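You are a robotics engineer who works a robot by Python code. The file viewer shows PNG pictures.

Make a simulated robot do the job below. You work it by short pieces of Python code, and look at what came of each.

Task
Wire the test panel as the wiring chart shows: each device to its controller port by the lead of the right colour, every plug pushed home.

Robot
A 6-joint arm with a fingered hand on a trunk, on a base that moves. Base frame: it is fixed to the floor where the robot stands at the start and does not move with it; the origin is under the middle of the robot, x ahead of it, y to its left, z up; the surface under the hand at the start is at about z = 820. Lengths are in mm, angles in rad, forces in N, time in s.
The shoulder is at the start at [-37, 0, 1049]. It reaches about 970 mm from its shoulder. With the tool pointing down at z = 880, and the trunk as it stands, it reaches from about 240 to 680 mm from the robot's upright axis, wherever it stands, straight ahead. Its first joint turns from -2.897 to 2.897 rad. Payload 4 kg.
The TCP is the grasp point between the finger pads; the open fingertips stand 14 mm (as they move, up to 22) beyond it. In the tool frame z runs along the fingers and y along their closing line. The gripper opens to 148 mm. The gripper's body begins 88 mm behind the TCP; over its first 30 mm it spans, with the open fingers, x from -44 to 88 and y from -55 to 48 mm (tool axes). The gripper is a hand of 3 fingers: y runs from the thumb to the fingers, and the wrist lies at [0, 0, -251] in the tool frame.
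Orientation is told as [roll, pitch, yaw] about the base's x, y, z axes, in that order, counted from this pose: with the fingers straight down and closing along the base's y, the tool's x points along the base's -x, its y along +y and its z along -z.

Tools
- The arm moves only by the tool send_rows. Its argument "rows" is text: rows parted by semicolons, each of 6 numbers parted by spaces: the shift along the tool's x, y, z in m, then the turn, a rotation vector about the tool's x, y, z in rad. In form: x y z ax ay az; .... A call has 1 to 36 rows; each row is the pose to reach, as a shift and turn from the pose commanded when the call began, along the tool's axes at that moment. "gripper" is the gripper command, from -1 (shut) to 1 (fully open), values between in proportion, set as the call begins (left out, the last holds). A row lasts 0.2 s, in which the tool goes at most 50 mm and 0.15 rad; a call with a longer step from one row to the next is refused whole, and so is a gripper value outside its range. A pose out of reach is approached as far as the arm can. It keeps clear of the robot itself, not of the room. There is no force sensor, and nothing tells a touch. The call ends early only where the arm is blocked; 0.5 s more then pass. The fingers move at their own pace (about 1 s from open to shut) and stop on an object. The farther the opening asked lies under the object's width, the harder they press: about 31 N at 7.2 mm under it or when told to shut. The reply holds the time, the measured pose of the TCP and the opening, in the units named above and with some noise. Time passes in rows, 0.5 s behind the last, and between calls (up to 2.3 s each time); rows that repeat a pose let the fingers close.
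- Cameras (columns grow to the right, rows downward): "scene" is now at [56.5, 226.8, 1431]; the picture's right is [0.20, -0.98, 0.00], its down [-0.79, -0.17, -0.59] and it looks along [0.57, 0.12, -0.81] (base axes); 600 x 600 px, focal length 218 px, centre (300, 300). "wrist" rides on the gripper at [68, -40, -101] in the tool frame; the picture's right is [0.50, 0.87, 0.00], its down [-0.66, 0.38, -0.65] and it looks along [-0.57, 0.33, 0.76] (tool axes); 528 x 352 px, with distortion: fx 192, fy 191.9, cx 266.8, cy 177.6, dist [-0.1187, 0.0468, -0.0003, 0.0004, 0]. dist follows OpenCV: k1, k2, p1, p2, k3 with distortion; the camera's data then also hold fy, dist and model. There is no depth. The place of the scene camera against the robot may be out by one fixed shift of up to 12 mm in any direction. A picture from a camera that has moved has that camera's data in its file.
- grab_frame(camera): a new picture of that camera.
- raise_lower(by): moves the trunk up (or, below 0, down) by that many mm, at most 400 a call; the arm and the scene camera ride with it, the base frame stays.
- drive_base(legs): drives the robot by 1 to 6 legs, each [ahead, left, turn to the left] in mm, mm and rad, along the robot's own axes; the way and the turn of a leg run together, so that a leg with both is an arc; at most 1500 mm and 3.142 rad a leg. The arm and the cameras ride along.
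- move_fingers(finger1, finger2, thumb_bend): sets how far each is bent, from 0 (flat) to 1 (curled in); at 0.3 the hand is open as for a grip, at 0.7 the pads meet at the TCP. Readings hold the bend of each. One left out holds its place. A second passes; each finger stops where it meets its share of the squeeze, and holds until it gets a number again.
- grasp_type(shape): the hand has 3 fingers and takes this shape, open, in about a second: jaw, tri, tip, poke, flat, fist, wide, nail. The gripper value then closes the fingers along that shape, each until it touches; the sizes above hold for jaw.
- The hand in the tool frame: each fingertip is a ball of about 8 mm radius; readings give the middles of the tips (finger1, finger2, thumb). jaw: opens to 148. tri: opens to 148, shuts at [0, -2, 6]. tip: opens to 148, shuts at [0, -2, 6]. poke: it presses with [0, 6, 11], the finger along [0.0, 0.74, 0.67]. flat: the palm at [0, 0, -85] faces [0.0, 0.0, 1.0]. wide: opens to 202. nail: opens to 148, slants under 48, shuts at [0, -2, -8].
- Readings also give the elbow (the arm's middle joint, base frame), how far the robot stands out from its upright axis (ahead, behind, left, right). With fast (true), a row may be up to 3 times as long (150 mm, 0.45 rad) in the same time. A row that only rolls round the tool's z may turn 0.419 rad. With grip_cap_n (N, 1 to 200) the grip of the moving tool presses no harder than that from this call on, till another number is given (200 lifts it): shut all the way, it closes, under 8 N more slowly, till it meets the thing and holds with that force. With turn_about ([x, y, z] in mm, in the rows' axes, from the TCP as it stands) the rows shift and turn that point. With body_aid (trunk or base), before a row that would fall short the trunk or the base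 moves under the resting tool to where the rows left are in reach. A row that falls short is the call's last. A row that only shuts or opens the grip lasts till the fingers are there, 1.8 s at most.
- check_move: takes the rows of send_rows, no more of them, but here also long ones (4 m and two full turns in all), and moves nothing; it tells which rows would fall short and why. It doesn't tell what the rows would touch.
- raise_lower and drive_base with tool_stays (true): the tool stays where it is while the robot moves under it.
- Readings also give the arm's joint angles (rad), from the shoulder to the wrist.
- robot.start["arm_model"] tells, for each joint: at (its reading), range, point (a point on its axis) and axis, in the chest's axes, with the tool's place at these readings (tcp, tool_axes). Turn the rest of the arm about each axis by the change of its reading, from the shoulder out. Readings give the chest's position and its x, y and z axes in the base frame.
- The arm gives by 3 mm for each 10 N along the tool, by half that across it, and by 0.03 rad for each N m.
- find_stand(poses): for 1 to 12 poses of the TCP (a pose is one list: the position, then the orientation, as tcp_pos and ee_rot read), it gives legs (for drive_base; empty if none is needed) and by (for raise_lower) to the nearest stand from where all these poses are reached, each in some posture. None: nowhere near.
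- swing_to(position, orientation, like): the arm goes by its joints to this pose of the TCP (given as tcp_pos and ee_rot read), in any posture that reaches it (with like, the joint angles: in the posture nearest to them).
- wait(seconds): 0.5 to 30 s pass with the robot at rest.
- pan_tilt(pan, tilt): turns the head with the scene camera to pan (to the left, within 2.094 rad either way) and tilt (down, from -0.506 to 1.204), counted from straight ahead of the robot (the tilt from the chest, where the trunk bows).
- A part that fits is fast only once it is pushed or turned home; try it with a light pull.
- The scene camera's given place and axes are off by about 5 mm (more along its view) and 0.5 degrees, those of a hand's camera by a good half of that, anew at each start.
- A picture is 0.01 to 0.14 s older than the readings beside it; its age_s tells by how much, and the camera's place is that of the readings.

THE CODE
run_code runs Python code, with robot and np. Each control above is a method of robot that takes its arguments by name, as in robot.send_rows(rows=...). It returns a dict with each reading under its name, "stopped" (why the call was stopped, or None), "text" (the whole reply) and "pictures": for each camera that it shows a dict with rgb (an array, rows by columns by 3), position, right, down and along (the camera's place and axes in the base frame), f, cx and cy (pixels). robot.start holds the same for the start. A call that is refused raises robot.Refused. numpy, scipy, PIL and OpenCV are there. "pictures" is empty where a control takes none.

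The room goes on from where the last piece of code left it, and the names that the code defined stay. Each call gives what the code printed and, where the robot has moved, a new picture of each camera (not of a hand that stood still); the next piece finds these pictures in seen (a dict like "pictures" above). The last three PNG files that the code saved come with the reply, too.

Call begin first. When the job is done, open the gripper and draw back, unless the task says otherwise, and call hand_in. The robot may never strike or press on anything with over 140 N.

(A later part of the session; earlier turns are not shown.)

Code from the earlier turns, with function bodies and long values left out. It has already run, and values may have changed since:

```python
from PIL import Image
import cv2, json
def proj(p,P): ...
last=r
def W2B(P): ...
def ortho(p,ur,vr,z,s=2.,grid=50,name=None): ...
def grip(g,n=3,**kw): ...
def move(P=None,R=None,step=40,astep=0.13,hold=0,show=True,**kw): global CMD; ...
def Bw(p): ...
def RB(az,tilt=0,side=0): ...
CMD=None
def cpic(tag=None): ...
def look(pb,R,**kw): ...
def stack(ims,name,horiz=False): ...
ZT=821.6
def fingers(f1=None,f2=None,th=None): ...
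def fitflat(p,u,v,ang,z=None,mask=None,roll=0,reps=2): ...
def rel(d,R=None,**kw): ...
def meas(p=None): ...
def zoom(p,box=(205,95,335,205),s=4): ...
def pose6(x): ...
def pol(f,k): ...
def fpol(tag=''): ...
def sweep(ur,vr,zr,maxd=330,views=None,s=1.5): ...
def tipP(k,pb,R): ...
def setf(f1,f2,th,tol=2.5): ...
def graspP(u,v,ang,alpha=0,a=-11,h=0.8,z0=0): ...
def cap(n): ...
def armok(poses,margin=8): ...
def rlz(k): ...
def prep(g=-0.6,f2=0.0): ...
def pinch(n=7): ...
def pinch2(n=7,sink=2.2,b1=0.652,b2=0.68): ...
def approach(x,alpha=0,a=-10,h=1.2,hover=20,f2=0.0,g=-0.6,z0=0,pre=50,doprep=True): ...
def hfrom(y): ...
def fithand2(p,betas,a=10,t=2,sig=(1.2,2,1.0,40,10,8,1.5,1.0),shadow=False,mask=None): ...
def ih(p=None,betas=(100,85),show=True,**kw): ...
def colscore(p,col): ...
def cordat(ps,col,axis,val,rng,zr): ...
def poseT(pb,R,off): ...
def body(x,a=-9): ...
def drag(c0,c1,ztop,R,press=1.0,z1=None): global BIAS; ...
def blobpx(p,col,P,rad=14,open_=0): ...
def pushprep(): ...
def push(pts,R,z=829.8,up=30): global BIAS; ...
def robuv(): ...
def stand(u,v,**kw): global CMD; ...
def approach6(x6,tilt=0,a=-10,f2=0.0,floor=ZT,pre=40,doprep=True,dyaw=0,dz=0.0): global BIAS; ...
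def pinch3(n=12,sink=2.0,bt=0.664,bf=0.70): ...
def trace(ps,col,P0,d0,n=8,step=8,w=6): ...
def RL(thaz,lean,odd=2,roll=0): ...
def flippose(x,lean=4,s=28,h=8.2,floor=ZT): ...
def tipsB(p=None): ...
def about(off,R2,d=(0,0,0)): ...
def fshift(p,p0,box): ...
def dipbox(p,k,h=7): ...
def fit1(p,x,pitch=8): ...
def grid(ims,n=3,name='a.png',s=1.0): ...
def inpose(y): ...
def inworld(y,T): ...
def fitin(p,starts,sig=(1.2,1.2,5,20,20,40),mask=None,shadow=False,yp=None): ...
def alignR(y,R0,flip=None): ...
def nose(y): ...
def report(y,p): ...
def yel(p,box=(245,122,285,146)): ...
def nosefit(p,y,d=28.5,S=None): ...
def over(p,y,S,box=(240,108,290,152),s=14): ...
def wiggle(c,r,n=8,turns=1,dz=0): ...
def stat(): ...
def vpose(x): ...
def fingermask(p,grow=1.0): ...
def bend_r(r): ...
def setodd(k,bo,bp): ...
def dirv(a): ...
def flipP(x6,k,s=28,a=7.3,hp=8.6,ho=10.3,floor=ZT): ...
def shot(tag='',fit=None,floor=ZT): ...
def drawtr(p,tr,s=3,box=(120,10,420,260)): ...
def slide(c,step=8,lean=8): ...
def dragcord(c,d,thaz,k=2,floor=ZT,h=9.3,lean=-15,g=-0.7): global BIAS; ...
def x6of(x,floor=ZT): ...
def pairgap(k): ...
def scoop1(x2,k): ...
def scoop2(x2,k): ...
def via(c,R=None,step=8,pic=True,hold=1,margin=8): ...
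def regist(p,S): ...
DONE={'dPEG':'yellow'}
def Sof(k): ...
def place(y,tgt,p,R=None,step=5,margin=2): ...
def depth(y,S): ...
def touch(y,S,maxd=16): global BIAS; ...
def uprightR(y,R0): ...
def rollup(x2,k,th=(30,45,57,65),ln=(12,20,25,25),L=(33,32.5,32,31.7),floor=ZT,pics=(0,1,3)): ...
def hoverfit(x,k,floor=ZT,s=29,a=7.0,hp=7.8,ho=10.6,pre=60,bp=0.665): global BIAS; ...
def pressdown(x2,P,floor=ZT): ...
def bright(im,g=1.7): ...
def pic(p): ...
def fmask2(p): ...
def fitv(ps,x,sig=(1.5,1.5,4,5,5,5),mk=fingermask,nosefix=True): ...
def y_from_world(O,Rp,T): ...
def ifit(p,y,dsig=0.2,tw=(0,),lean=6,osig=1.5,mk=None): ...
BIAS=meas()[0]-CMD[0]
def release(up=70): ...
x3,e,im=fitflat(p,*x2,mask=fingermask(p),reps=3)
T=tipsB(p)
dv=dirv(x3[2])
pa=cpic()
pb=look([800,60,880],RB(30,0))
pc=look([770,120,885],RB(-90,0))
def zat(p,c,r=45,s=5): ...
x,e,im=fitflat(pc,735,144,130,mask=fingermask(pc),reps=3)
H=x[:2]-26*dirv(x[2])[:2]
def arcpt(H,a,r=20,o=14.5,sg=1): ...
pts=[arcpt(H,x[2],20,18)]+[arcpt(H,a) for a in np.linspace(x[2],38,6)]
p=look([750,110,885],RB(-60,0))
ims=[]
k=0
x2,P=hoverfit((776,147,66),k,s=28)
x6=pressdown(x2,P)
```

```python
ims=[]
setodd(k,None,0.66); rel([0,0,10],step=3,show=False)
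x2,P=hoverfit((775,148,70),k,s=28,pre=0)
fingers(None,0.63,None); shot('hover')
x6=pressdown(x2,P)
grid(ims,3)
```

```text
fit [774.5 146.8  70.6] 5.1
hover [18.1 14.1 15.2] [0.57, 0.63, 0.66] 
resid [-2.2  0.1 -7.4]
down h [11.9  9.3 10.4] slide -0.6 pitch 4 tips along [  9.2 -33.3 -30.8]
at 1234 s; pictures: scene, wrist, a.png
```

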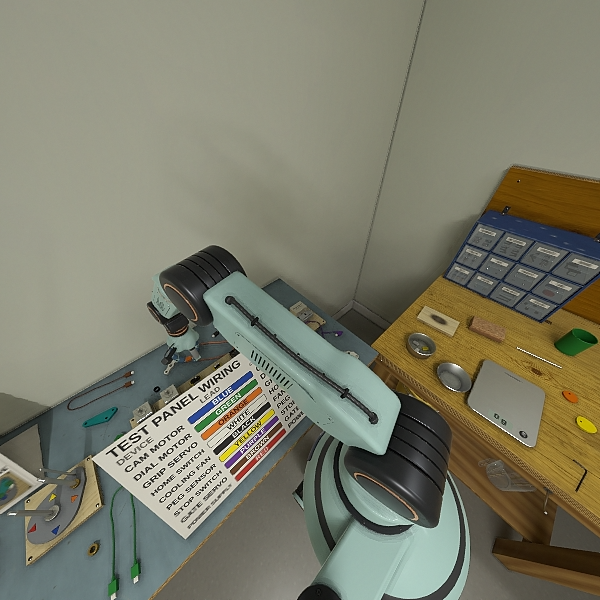

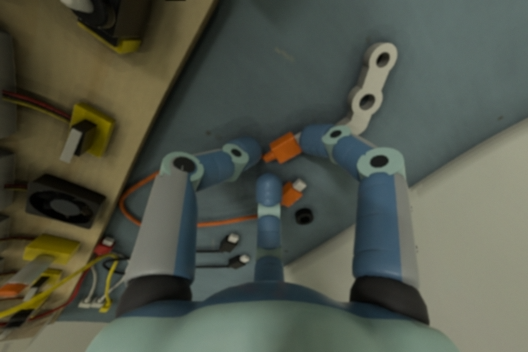

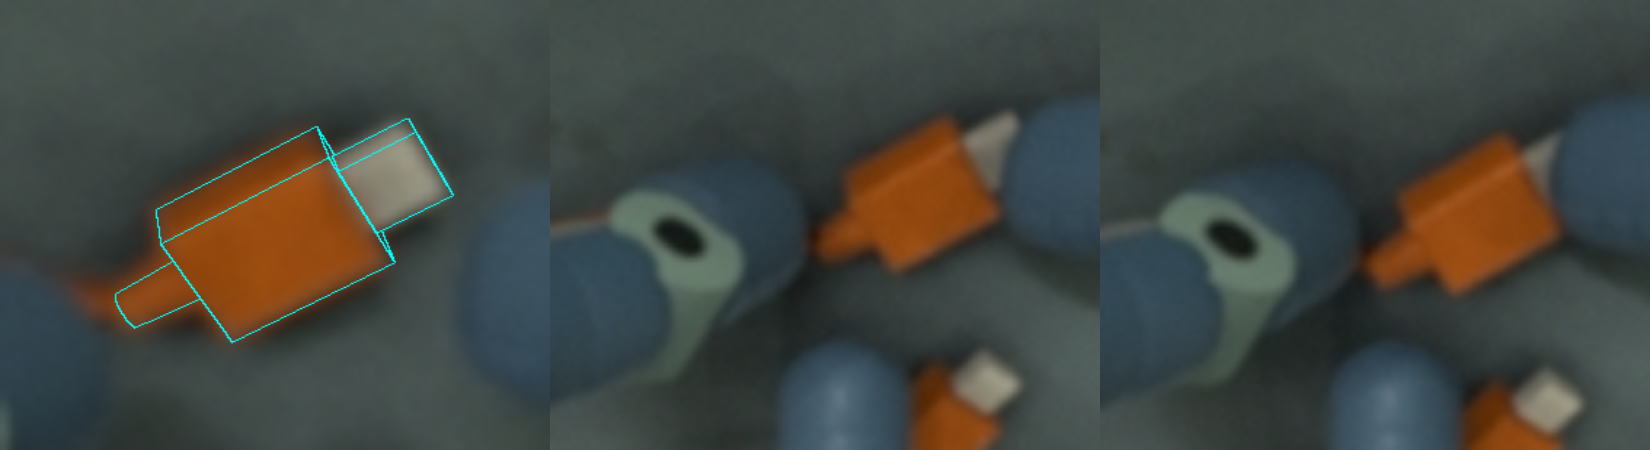

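```python
ims=[]
rel([0,0,10],step=3,show=False)
x2,P=hoverfit((774.5,147,70),k,s=28,a=6.5,pre=0)
fingers(None,0.67,0.60); shot('hover')
x6=pressdown(x2,P)
grid(ims,3)
```

```text
fit [776.3 144.6  70.9] 5.3
hover [16.4 13.4 13.2] [0.58, 0.67, 0.6] 
resid [-1.1 -1.  -5.8]
down h [12.4  9.3 10.2] slide -2.5 pitch -27 tips along [  9.4 -27.5 -33.1]
at 1242 s; pictures: scene, wrist, a.png
```

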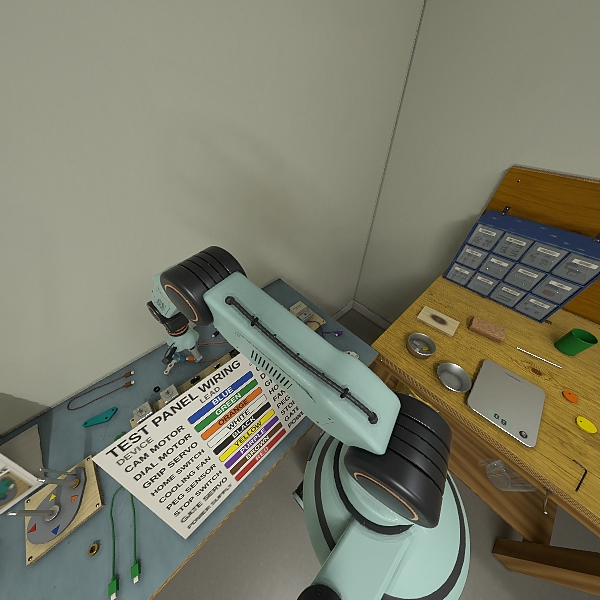

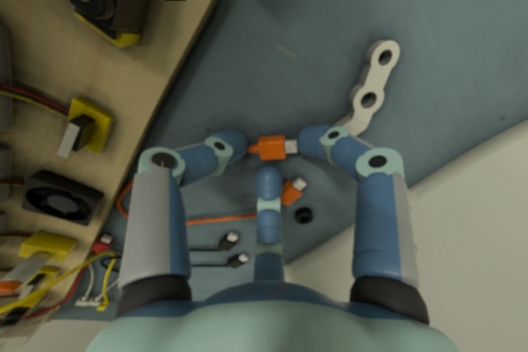

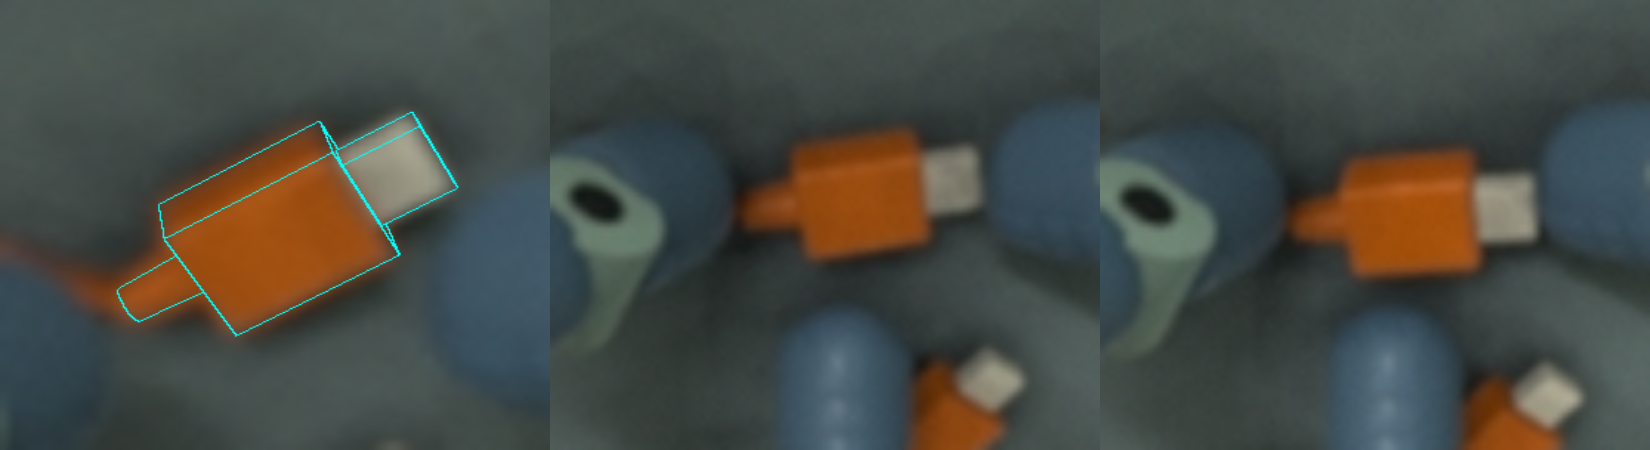

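```python
ims=[]
rel([0,0,40],step=5,show=False); grip(-0.4,3,grip_cap_n=200)
pa=look([760,100,880],RB(-60,0)); pb=look([775,120,875],RB(-20,0)); pc=look([765,120,880],RB(-130,0))
x,e,im=fitflat(pb,772,136,45,mask=fingermask(pb),reps=3); print(x,e)
H=x[:2]-26*dirv(x[2])[:2]
print(trace([pa,pb,pc],'orange',[*H,826],-dirv(x[2]),n=10,step=8,w=5).round(1))
stack([ortho(q,(680,830),(20,200),ZT+4,s=3,grid=20) for q in (pa,pb,pc)],'a.png',True)
```

```text
[771.1 137.3  47.5] 5.191493507021386
[[753.8 117.9 823.7   3.    0.9]
 [746.3 113.9 821.1   3.    0.6]
 [738.9 110.4 820.    3.    0.7]
 [732.  105.7 822.5   3.    0.6]
 [726.8  99.3 824.8   3.    0.7]
 [722.3  92.  824.6   3.    0.6]
 [718.2  84.9 823.5   3.    0.6]
 [714.1  78.  822.6   2.    0.5]
 [710.2  71.  822.4   1.    0.8]
 [706.7  63.8 822.    1.    0.8]]
at 1251 s; pictures: scene, wrist, a.png
```

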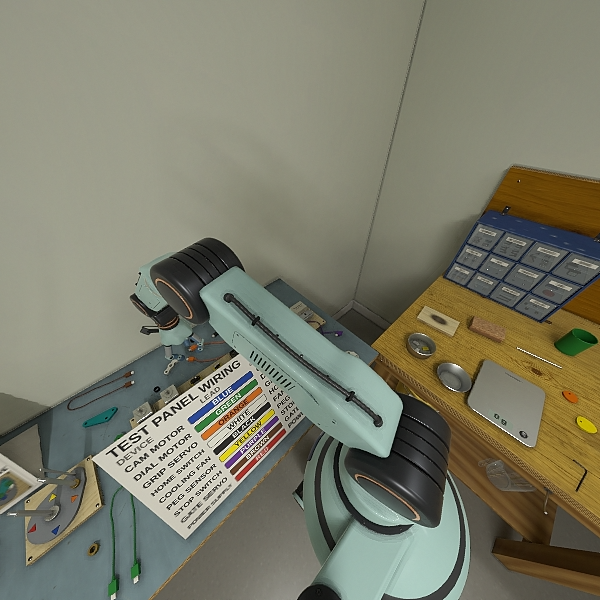

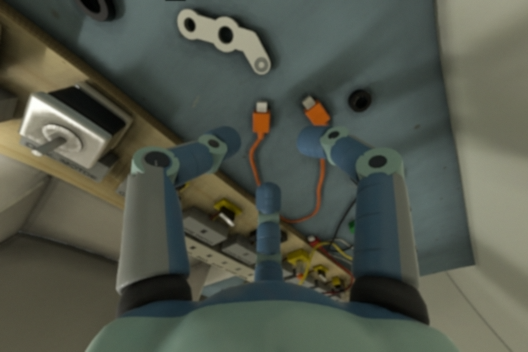

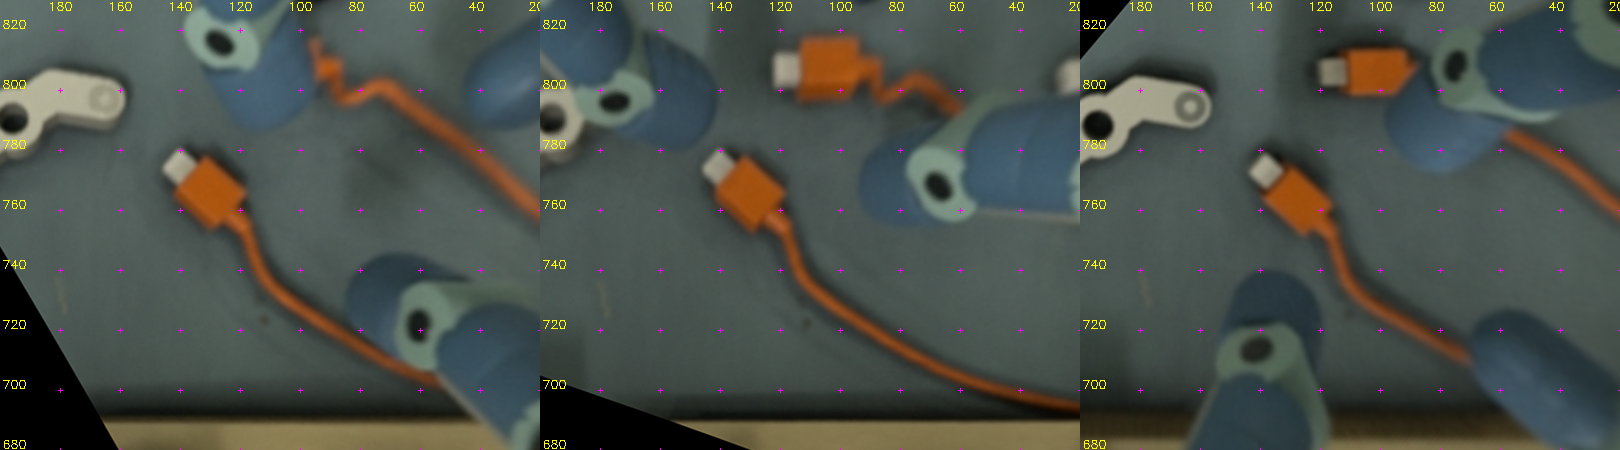

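```python
ims=[]; k=0
x2,P=hoverfit((771,137.3,47.5),k,s=28,bp=0.648)
x6=pressdown(x2,P)
grid(ims,3)
```

```text
fit [771.2 137.4  47.7] 5.5
resid [-0.7 -0.4 -6.2]
down h [11.   7.6  8.8] slide -1.5 pitch 15 tips along [ 10.  -31.5 -31. ]
at 1259 s; pictures: scene, wrist, a.png
```

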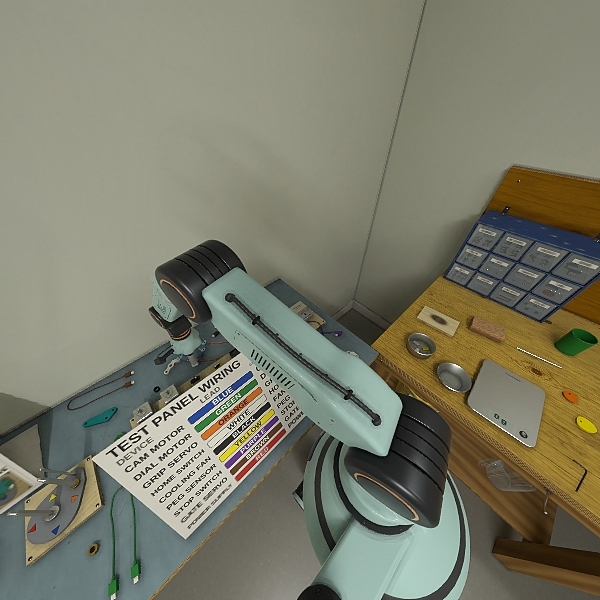

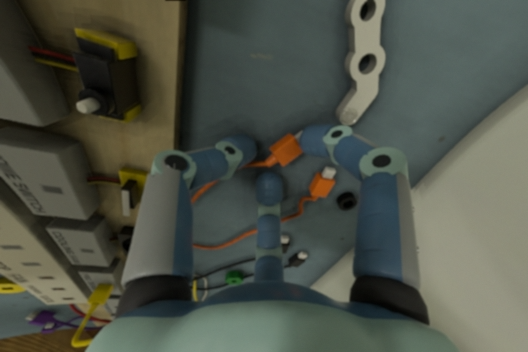

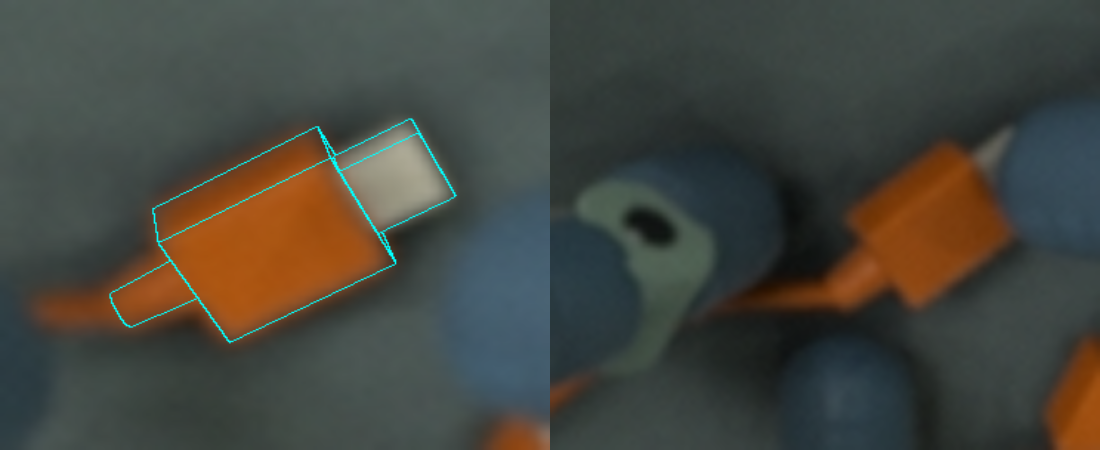

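```python
ims=[]
setodd(k,None,0.675); shot('pair gap %s'%pairgap(k))
setodd(k,None,0.69); shot('pair gap %s'%pairgap(k),fit=x6)
grid(ims,3)
```

```text
pair gap 19.5 [11.1  9.2  8.2] [0.57, 0.69, 0.67] 
pair gap 17.4 [11.4  7.7  9.7] [0.57, 0.68, 0.68] [772.6 134.7 825.4  50.7  15.4  -1. ]
at 1262 s; pictures: scene, wrist, a.png
```

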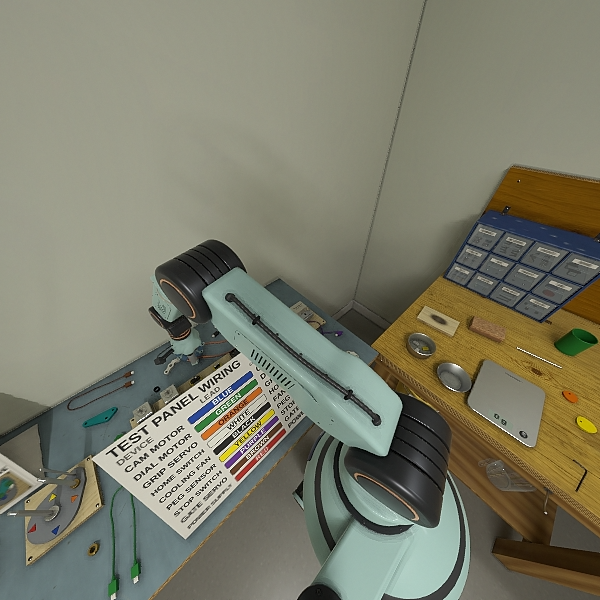

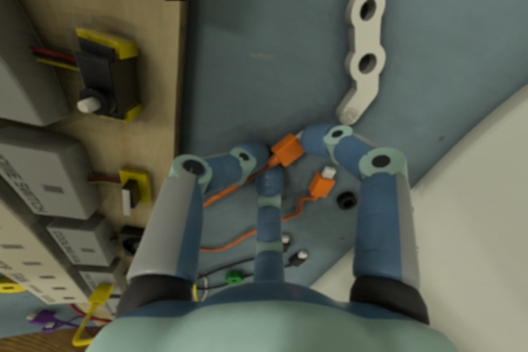

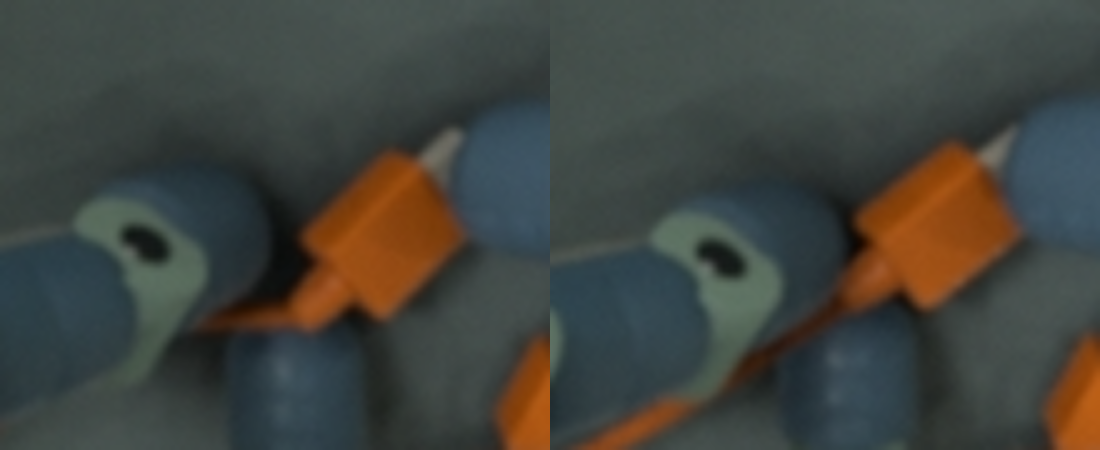

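```python
ims=[]
scoop1(x2,k)
dn=Bw(dirv(x2[2]))
rel(dn*3+[0,0,6],step=2,show=False); setodd(k,0.665,None); shot('a2 gap %s'%pairgap(k))
grid(ims,3)
```

```text
10 gap 16.7 [14.1  8.   8.3] [0.57, 0.69, 0.69] 
a gap 17.7 [31.4 19.6 19.4] [0.62, 0.69, 0.69] 
a2 gap 17.3 [33.8 25.4 24.7] [0.66, 0.69, 0.69]
at 1270 s; pictures: scene, wrist, a.png
```

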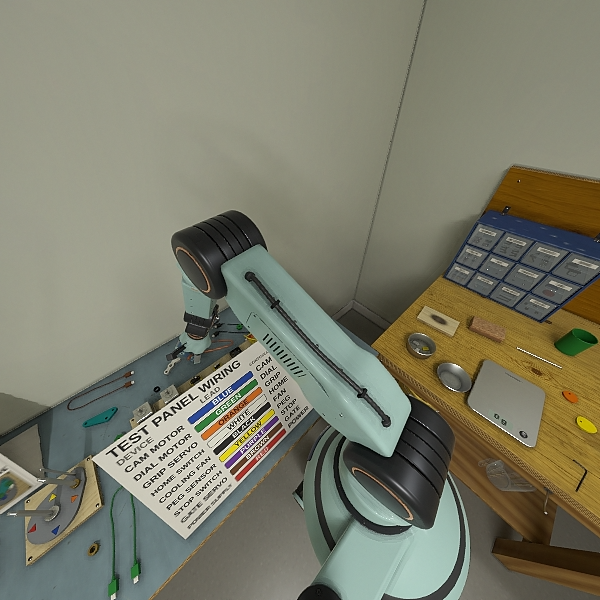

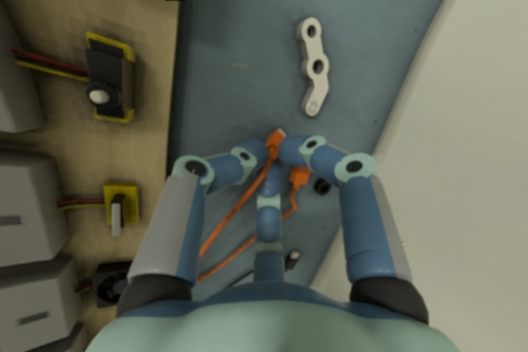

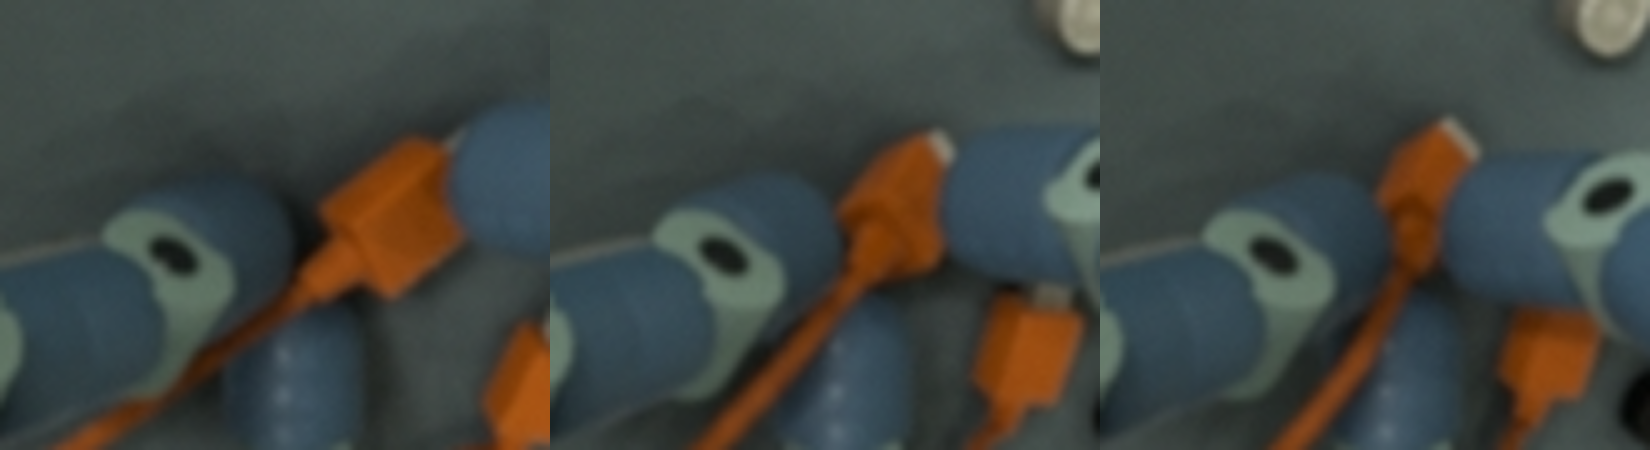

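```python
ims=[]
rel(dn*3+[0,0,4],step=2,show=False); setodd(k,0.685,None); shot('b')
print(np.round(last['fingertips'],1))
grip(-0.96,4,grip_cap_n=200); shot('c'); print(np.round(last['fingertips'],1))
rel([0,0,12],step=3,show=False)
move(*about([0,0,6],RL(x2[2],8,k),(0,0,20)),astep=0.06,hold=2,show=False); p=shot('held'); print(np.round(last['fingertips'],1))
grid(ims,3)
```

```text
b [37.7 30.  29.3] [0.68, 0.69, 0.69] 
[[10.9  6.2  5.9]
 [-8.8  5.7  6.1]
 [-0.1 -9.2  6.9]]
c [37.6 31.  31.1] [0.7, 0.7, 0.69] 
[[ 7.5  4.5  4.2]
 [-7.   4.6  5.5]
 [-0.4 -8.1  5.1]]
held [65.7 61.5 62.7] [0.69, 0.7, 0.7] 
[[ 9.9  5.3  4.9]
 [-7.   3.9  6.9]
 [ 0.1 -7.6  5.8]]
at 1276 s; pictures: scene, wrist, a.png
```

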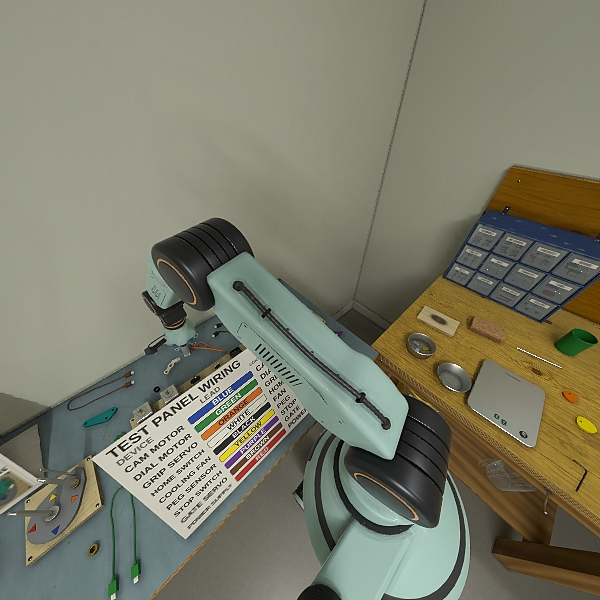

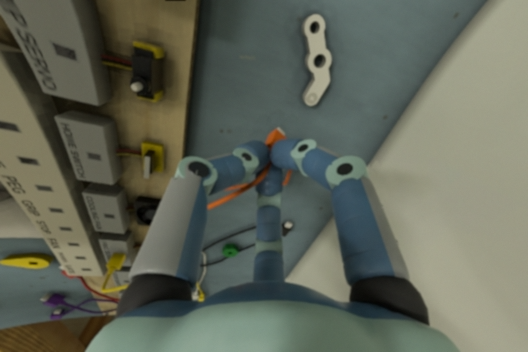

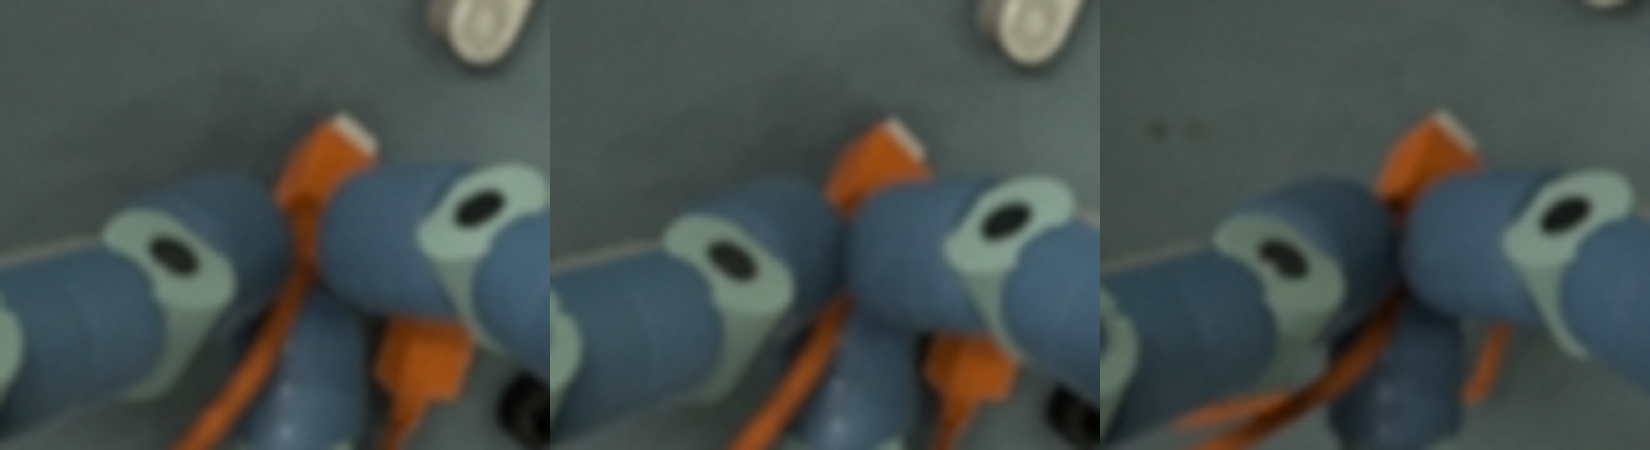

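```python
p=cpic()
y,e,im,al=fitin(p,[(0,0,d,lx,0,t) for d in (23,27) for lx in (0,8) for t in (-60,-80)],mask=fmask2(p))
for a in al: print(a)
print(report(y,p)); Image.fromarray(im).save('a.png')
```

```text
(np.float64(6.7), [0.1, 0.9, 30.2, 10.8, 9.2, -73.2])
(np.float64(6.8), [0.8, 0.8, 28.9, 10.8, 9.2, -73.1])
(np.float64(6.8), [0.7, 0.8, 28.9, 11.0, 9.3, -73.4])
(np.float64(6.8), [-0.1, 0.9, 29.9, 11.4, 9.3, -74.2])
(np.float64(6.9), [0.7, 0.8, 28.9, 11.2, 9.1, -73.8])
(np.float64(7.0), [0.2, 0.7, 29.2, 11.9, 9.3, -73.7])
(np.float64(7.1), [0.1, 0.9, 30.0, 10.9, 9.4, -73.2])
(np.float64(9.0), [-0.1, 0.4, 29.2, 7.1, 10.1, -76.1])
(array([772. , 134.1, 849.6]), 'lean u,v', array([16.3, 14.3]), 'yaw', np.float64(-30.8))
at 1276 s; pictures: a.png
```

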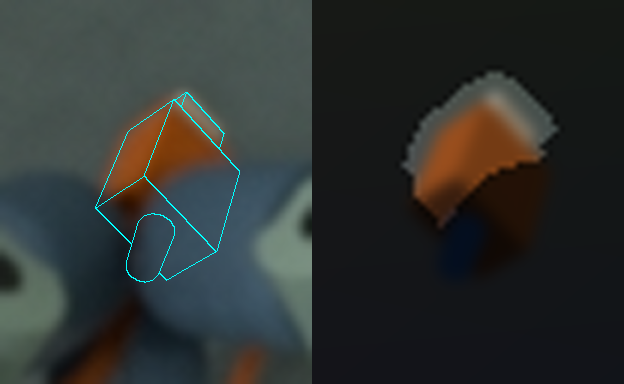

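```python
ims=[]
y,im=ifit(p,[0.3,0.5,28,11,9,-73],dsig=0.3); 
R=uprightR(y,CMD[1]); S=np.array([765,125,ZT])
p=place(y,S+[0,0,10],p,R); y,im=ifit(p,y); pic(p)
R=uprightR(y,CMD[1]); p=place(y,S+[0,0,6],p,R); y,im=ifit(p,y); pic(p)
y=touch(y,S); p=cpic(); y,im=ifit(p,y); pic(p)
grid(ims,3)
```

```text
fit [  1.1   0.7  28.1  11.2   9.2 -73.4] 7.0 [771.4 134.9 851.8] lean u,v [16.3 14.6] yaw -30.6
fit [  2.    0.7  28.1  12.1   9.2 -74.4] 6.2 [764.2 126.4 832.9] lean u,v [0.1 1. ] yaw -27.9
fit [  2.    0.9  28.1  11.9   8.9 -74.4] 5.1 [765.5 124.4 827.1] lean u,v [-0.2  0.3] yaw -28.0
touch [(np.float64(4.2), np.float64(0.2)), (np.float64(1.9), np.float64(-0.5)), (np.float64(1.2), np.float64(0.4)), (np.float64(0.4), np.float64(1.2)), (np.float64(-0.1), np.float64(2.3))] d 28.3
fit [  1.8   0.9  28.3  12.9   9.4 -74.5] 5.7 [766.6 124.2 826.7] lean u,v [0.1 0.7] yaw -28.0
at 1283 s; pictures: scene, wrist, a.png
```

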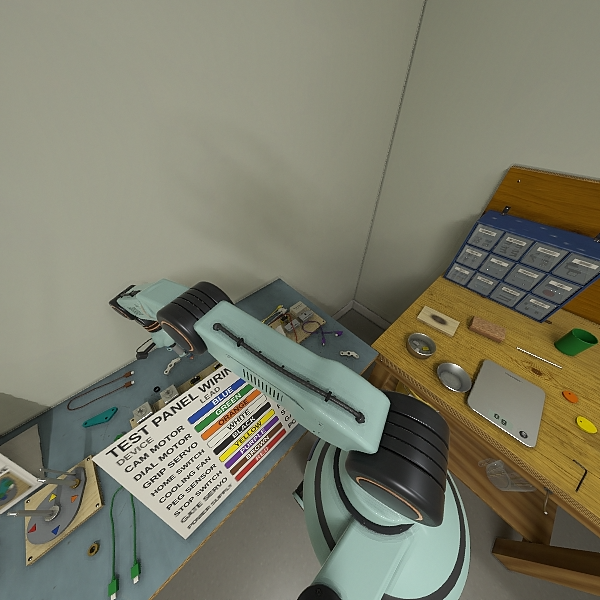

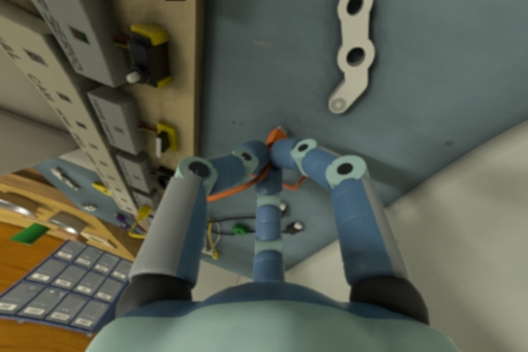

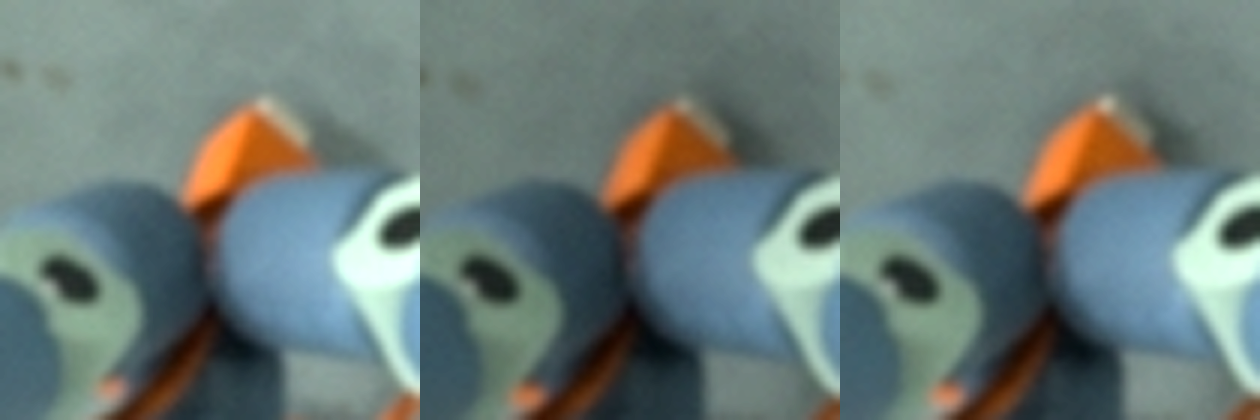

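```python
ims=[]
S=Sof('dGRIP')
rel([0,0,75],step=10,show=False); p=cpic()
p=place(y,S+[0,0,45],p,step=10); y,im=ifit(p,y,tw=(0,-15,15)); pic(p)
p=place(y,S+[0,0,12],p); y,im=ifit(p,y); pic(p)
o,n=regist(p,S); print(o,n)
ims.append(cv2.resize(over(p,y,S+o),(420,420)))
grid(ims,3)
```

```text
fit [  2.3   1.   28.3  11.8   8.2 -73.9] 9.2 [621.  152.3 897.2] lean u,v [-1.1 -1.3] yaw -0.7
fit [  2.5   0.9  28.3  11.7   8.8 -77.6] 6.1 [622.8 150.9 864.5] lean u,v [ 0.4 -0.1] yaw 3.7
[ 1.8 -1.   0. ] 4
at 1291 s; pictures: scene, wrist, a.png
```

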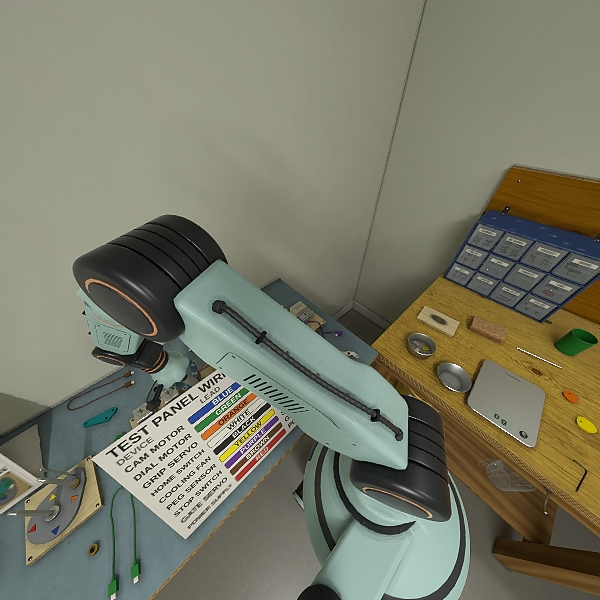

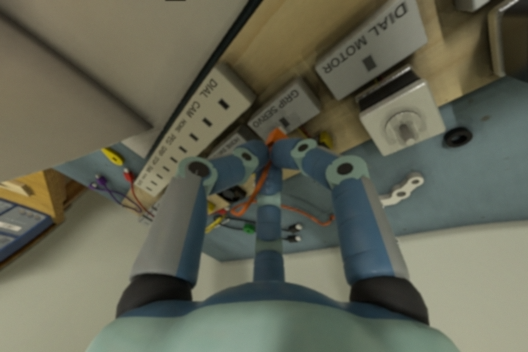

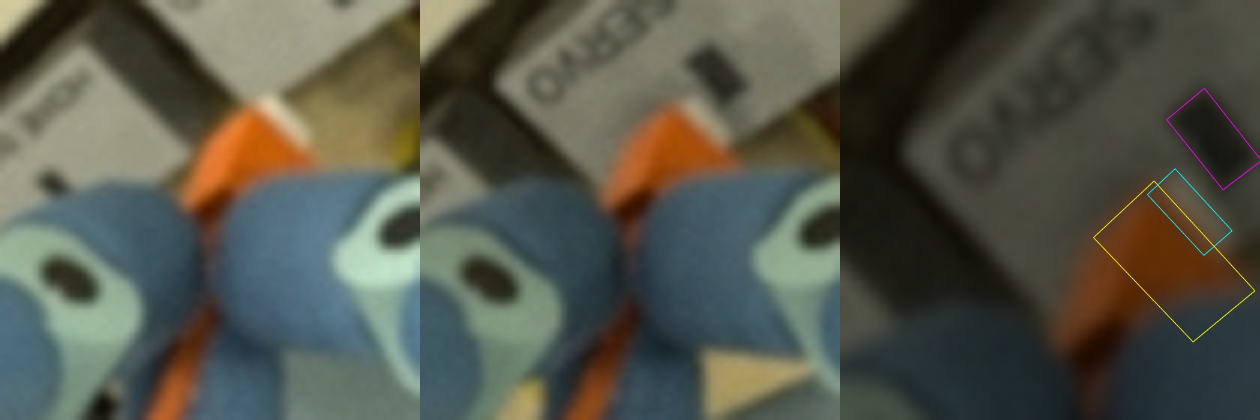

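```python
def lineup(y,S,hs=(5,3.5)):
    p=cpic(); o,n=regist(p,S)
    for h in hs:
        p=place(y,S+o+[0,0,h],p,step=3,margin=-2); y,im=ifit(p,y,lean=3,osig=0.8); o2,n=regist(p,S); print('reg',np.round(o2,1),n)
        if n: o=o2
    return y,o,p
def enter(y,S,lim=1.6,maxd=12):
    global BIAS
    BIAS=meas()[0]-CMD[0]; log=[]
    for i in range(int(maxd/1.5)):
        rel([0,0,-1.5],hold=1,show=False); n,er,p=depth(y,S); log.append((round(float(n[2]),1),round(float(er[2]),1)))
        if er[2]>lim: break
    print('enter',log,'xy',np.round(n[:2],1)); return n,er,p
ims=[]
y,o,p=lineup(y,S); ims.append(cv2.resize(over(p,y,S+o,box=(250,110,300,154)),(420,370)))
n,er,p=enter(y,S+o); ims.append(cv2.resize(bright(zoom(p,(250,110,300,154),14)),(420,370)))
grid(ims,3,s=1.4)
```

```text
fit [  2.6   0.9  28.3  10.8   9.1 -77.4] 7.4 [621.7 152.1 856.9] lean u,v [ 0.6 -0.7] yaw -0.1
reg [ 1.  -0.4  0. ] 3
fit [  2.6   1.   28.3  10.6   8.8 -77.7] 7.1 [622.3 151.6 856.9] lean u,v [-0.4 -0.1] yaw 0.1
reg [ 1.3 -1.1  0. ] 3
enter [(1.8, -0.9), (1.0, -0.2), (-0.2, 0.1), (-0.8, 1.0), (-2.9, 0.4), (-3.0, 1.8)] xy [0.3 1.9]
at 1296 s; pictures: scene, wrist, a.png
```

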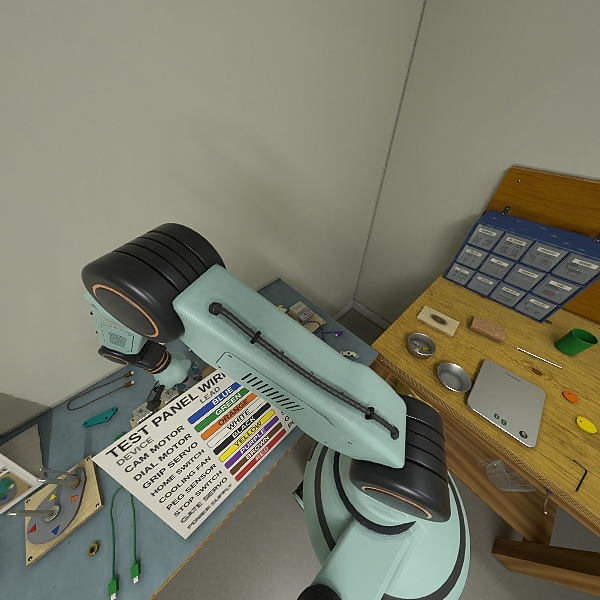

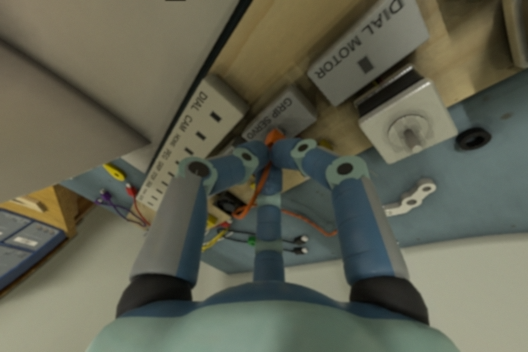

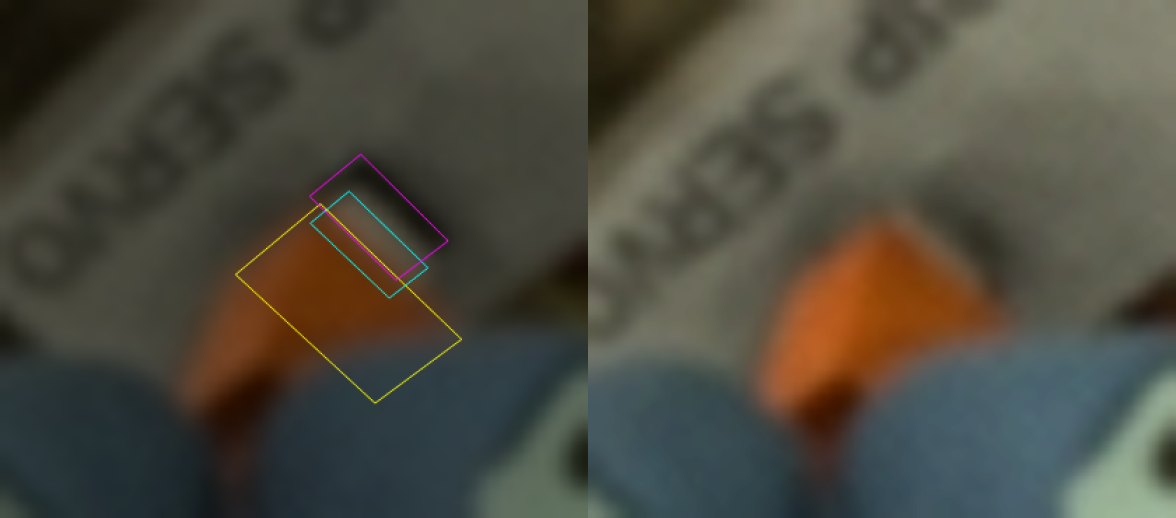

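```python
def shove(y,S,lim=7,stp=1.3,n=12):
    log=[]
    for i in range(n):
        rel([0,0,-stp],hold=1,show=False); nn,er,p=depth(y,S); log.append((round(float(nn[2]),1),round(float(er[2]),1)))
        if i%2==1: pic(p)
        if er[2]>lim or nn[2]<-11.5: break
    print('shove',log,'xy',np.round(nn[:2],1),'er',np.round(er,1)); return nn,er,p
ims=[]
y1,im=ifit(p,y,lean=3,osig=0.8)
rel(Bw([0,-1,0]),show=False)
nn,er,p=shove(y,S+o,lim=5,n=6); pic(p)
grid(ims,4)
```

```text
fit [  1.9   1.2  28.3   7.6   6.8 -76.5] 6.0 [621.8 149.7 849.6] lean u,v [-1.6 -3.6] yaw -1.0
shove [(-3.7, 2.4), (-4.9, 2.5), (-6.0, 2.7), (-6.6, 3.4), (-7.1, 4.2), (-7.5, 5.1)] xy [1.3 0.2] er [1.5 0.6 5.1]
at 1300 s; pictures: scene, wrist, a.png
```

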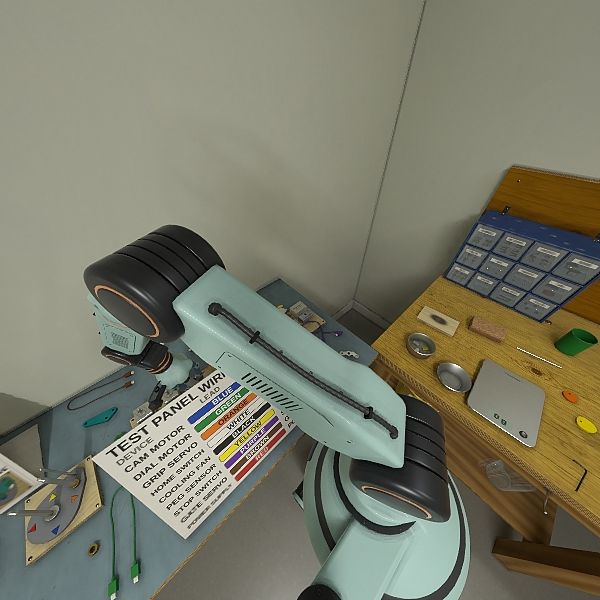

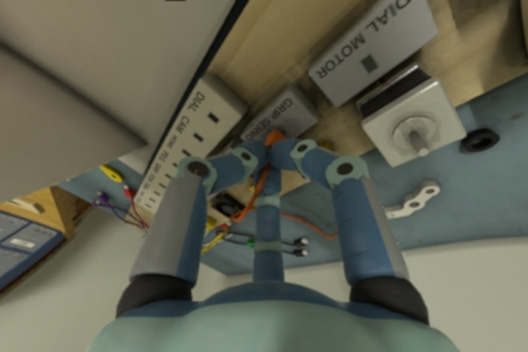

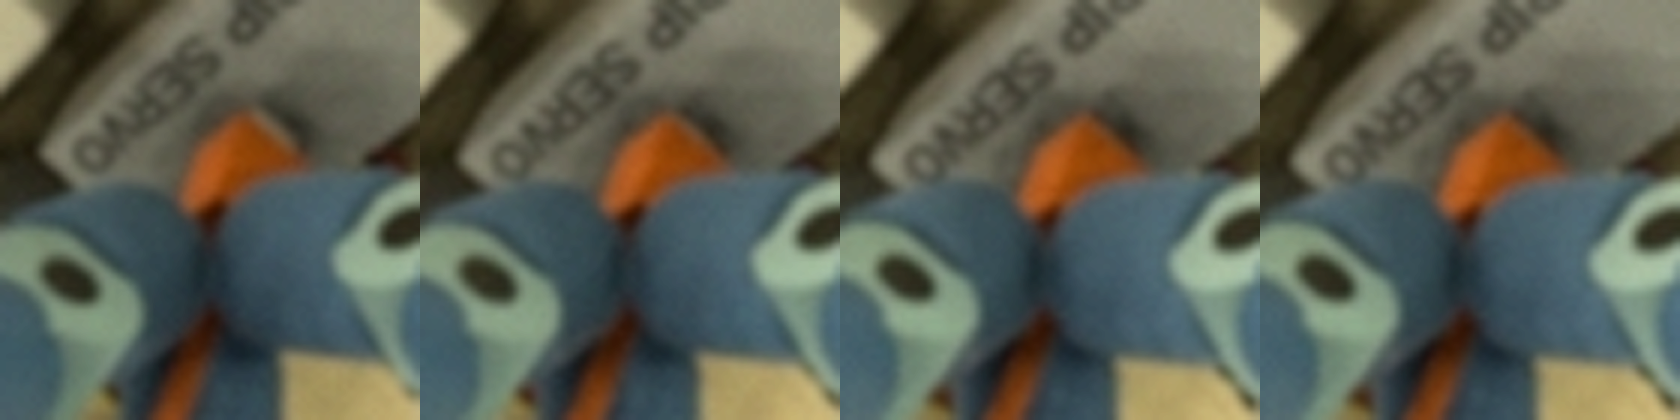

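```python
def seat(p,S):
    o,n=regist(p,S); x,e,im=fitv([p],[*(S+o)[:2],S[2]+3,0,0,0],sig=(.3,.3,5,3,3,3),mk=fmask2)
    print('shoulder h %.1f'%(x[2]-S[2]),'off',np.round(x[:2]-(S+o)[:2],1),'ang',np.round(x[3:],1),'e %.1f'%e,'ring h %.1f'%(tipsB(p)[:,2].mean()-S[2])); return x,im[0]
ims=[]
x,im=seat(p,S); 
nn,er,p=shove(y,S+o,lim=7,n=4); x,im2=seat(p,S); pic(p)
stack([np.hstack(ims),np.hstack([im,im2])],'a.png')
```

```text
shoulder h 4.6 off [0.3 0.1] ang [-0.5  2.2  2.1] e 5.8 ring h 29.9
shove [(-9.9, 4.0), (-12.6, 2.6)] xy [0.9 0.6] er [1.3 1.  2.6]
shoulder h 2.1 off [0.2 0.1] ang [-0.7  0.9  1.4] e 4.9 ring h 25.0
Traceback (most recent call last):
  File "code190", line 7, in <module>
    stack([np.hstack(ims),np.hstack([im,im2])],'a.png')
                          ~~~~~~~~~^^^^^^^^^^
ValueError: all the input array dimensions except for the concatenation axis must match exactly, but along dimension 0, the array at index 0 has size 396 and the array at index 1 has size 390
at 1302 s; pictures: scene, wrist
```

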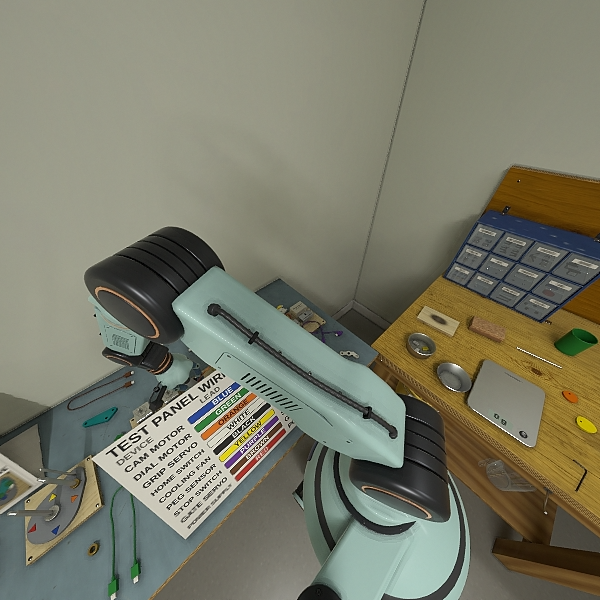

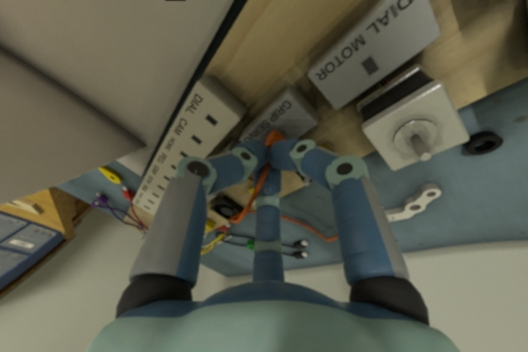

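```python
def shove(S,lim=6.5,stp=1.3,n=14,hmin=19.5):
    log=[]
    for i in range(n):
        rel([0,0,-stp],hold=1,show=False); p=cpic(); Pt,Rt=meas(p); er=W2B(Pt-CMD[0]-BIAS); h=(Pt+Rt@[0,0,6.])[2]-S[2]; log.append((round(float(h),1),round(float(er[2]),1)))
        if i%3==2: pic(p)
        if er[2]>lim or h<hmin: break
    print('shove',log,'er',np.round(er,1)); return h,er,p
ims=[]
h,er,p=shove(S); x,im=seat(p,S); pic(p)
grid(ims,4)
```

```text
shove [(24.0, 3.5), (23.3, 4.0), (23.5, 5.5), (22.6, 5.9), (22.2, 6.9)] er [0.6 2.  6.9]
shoulder h 1.2 off [-0.1 -0. ] ang [ 0.3  0.6 -2.4] e 4.0 ring h 23.4
at 1304 s; pictures: scene, wrist, a.png
```

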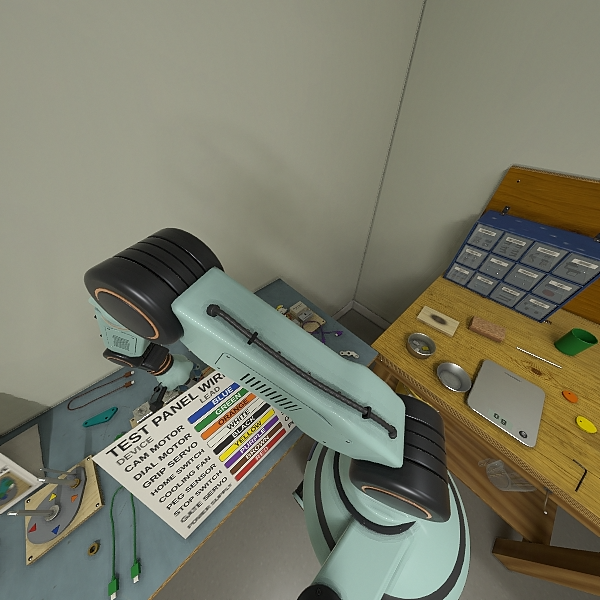

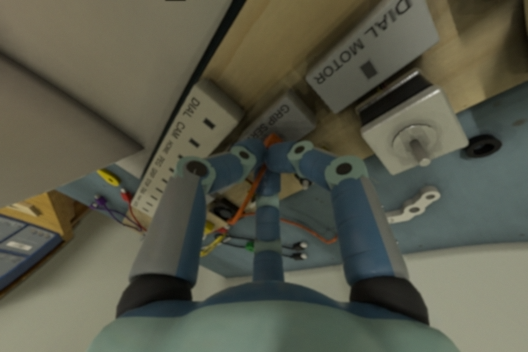

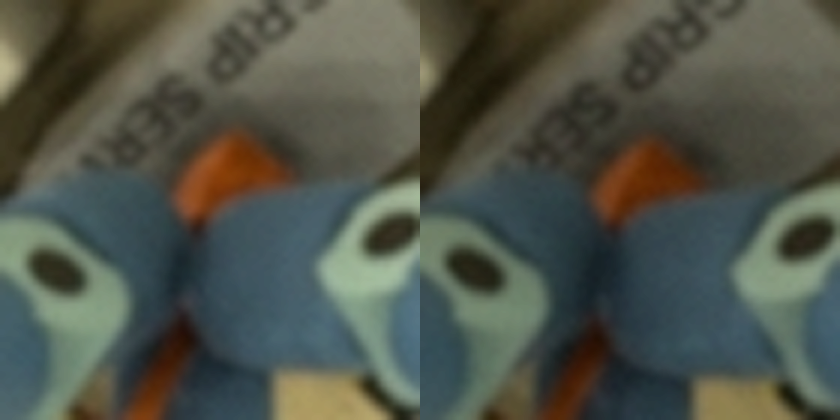

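```python
release(up=60)
def verify(key,azs=(0,-80),h=55,tilt=12):
    S=Sof(key); ps=[]; out=[]
    for az in azs:
        R=RB(az,tilt); c=S+dirv(az)*22+[0,0,h]
        ps.append(look(c,R,margin=6))
    o=np.mean([regist(p,S)[0] for p in ps],0)
    x,e,im=fitv(ps,[*(S+o)[:2],S[2]+1,0,0,0],sig=(1,1,5,4,4,4))
    print(key,'shoulder h %.1f'%(x[2]-S[2]),np.round(x[:2]-S[:2],1),np.round(x[3:],1),'e %.1f'%e)
    return ps,[bright(zat(p,S+[0,0,8],28,8),1.4) for p in ps]
DONE['dGRIP']='orange'
ps,im=verify('dGRIP',azs=(-60,20),h=70,tilt=10)
grid(im,2)
p=look([700,70,1000],RB(0,0)); ortho(p,(600,900),(-200,300),ZT+3,s=2.2,name='b.png')
```

```text
dGRIP shoulder h 1.2 [0.9 0.7] [-1.3 -0.5 -1.7] e 7.4
at 1315 s; pictures: scene, wrist, a.png, b.png
```

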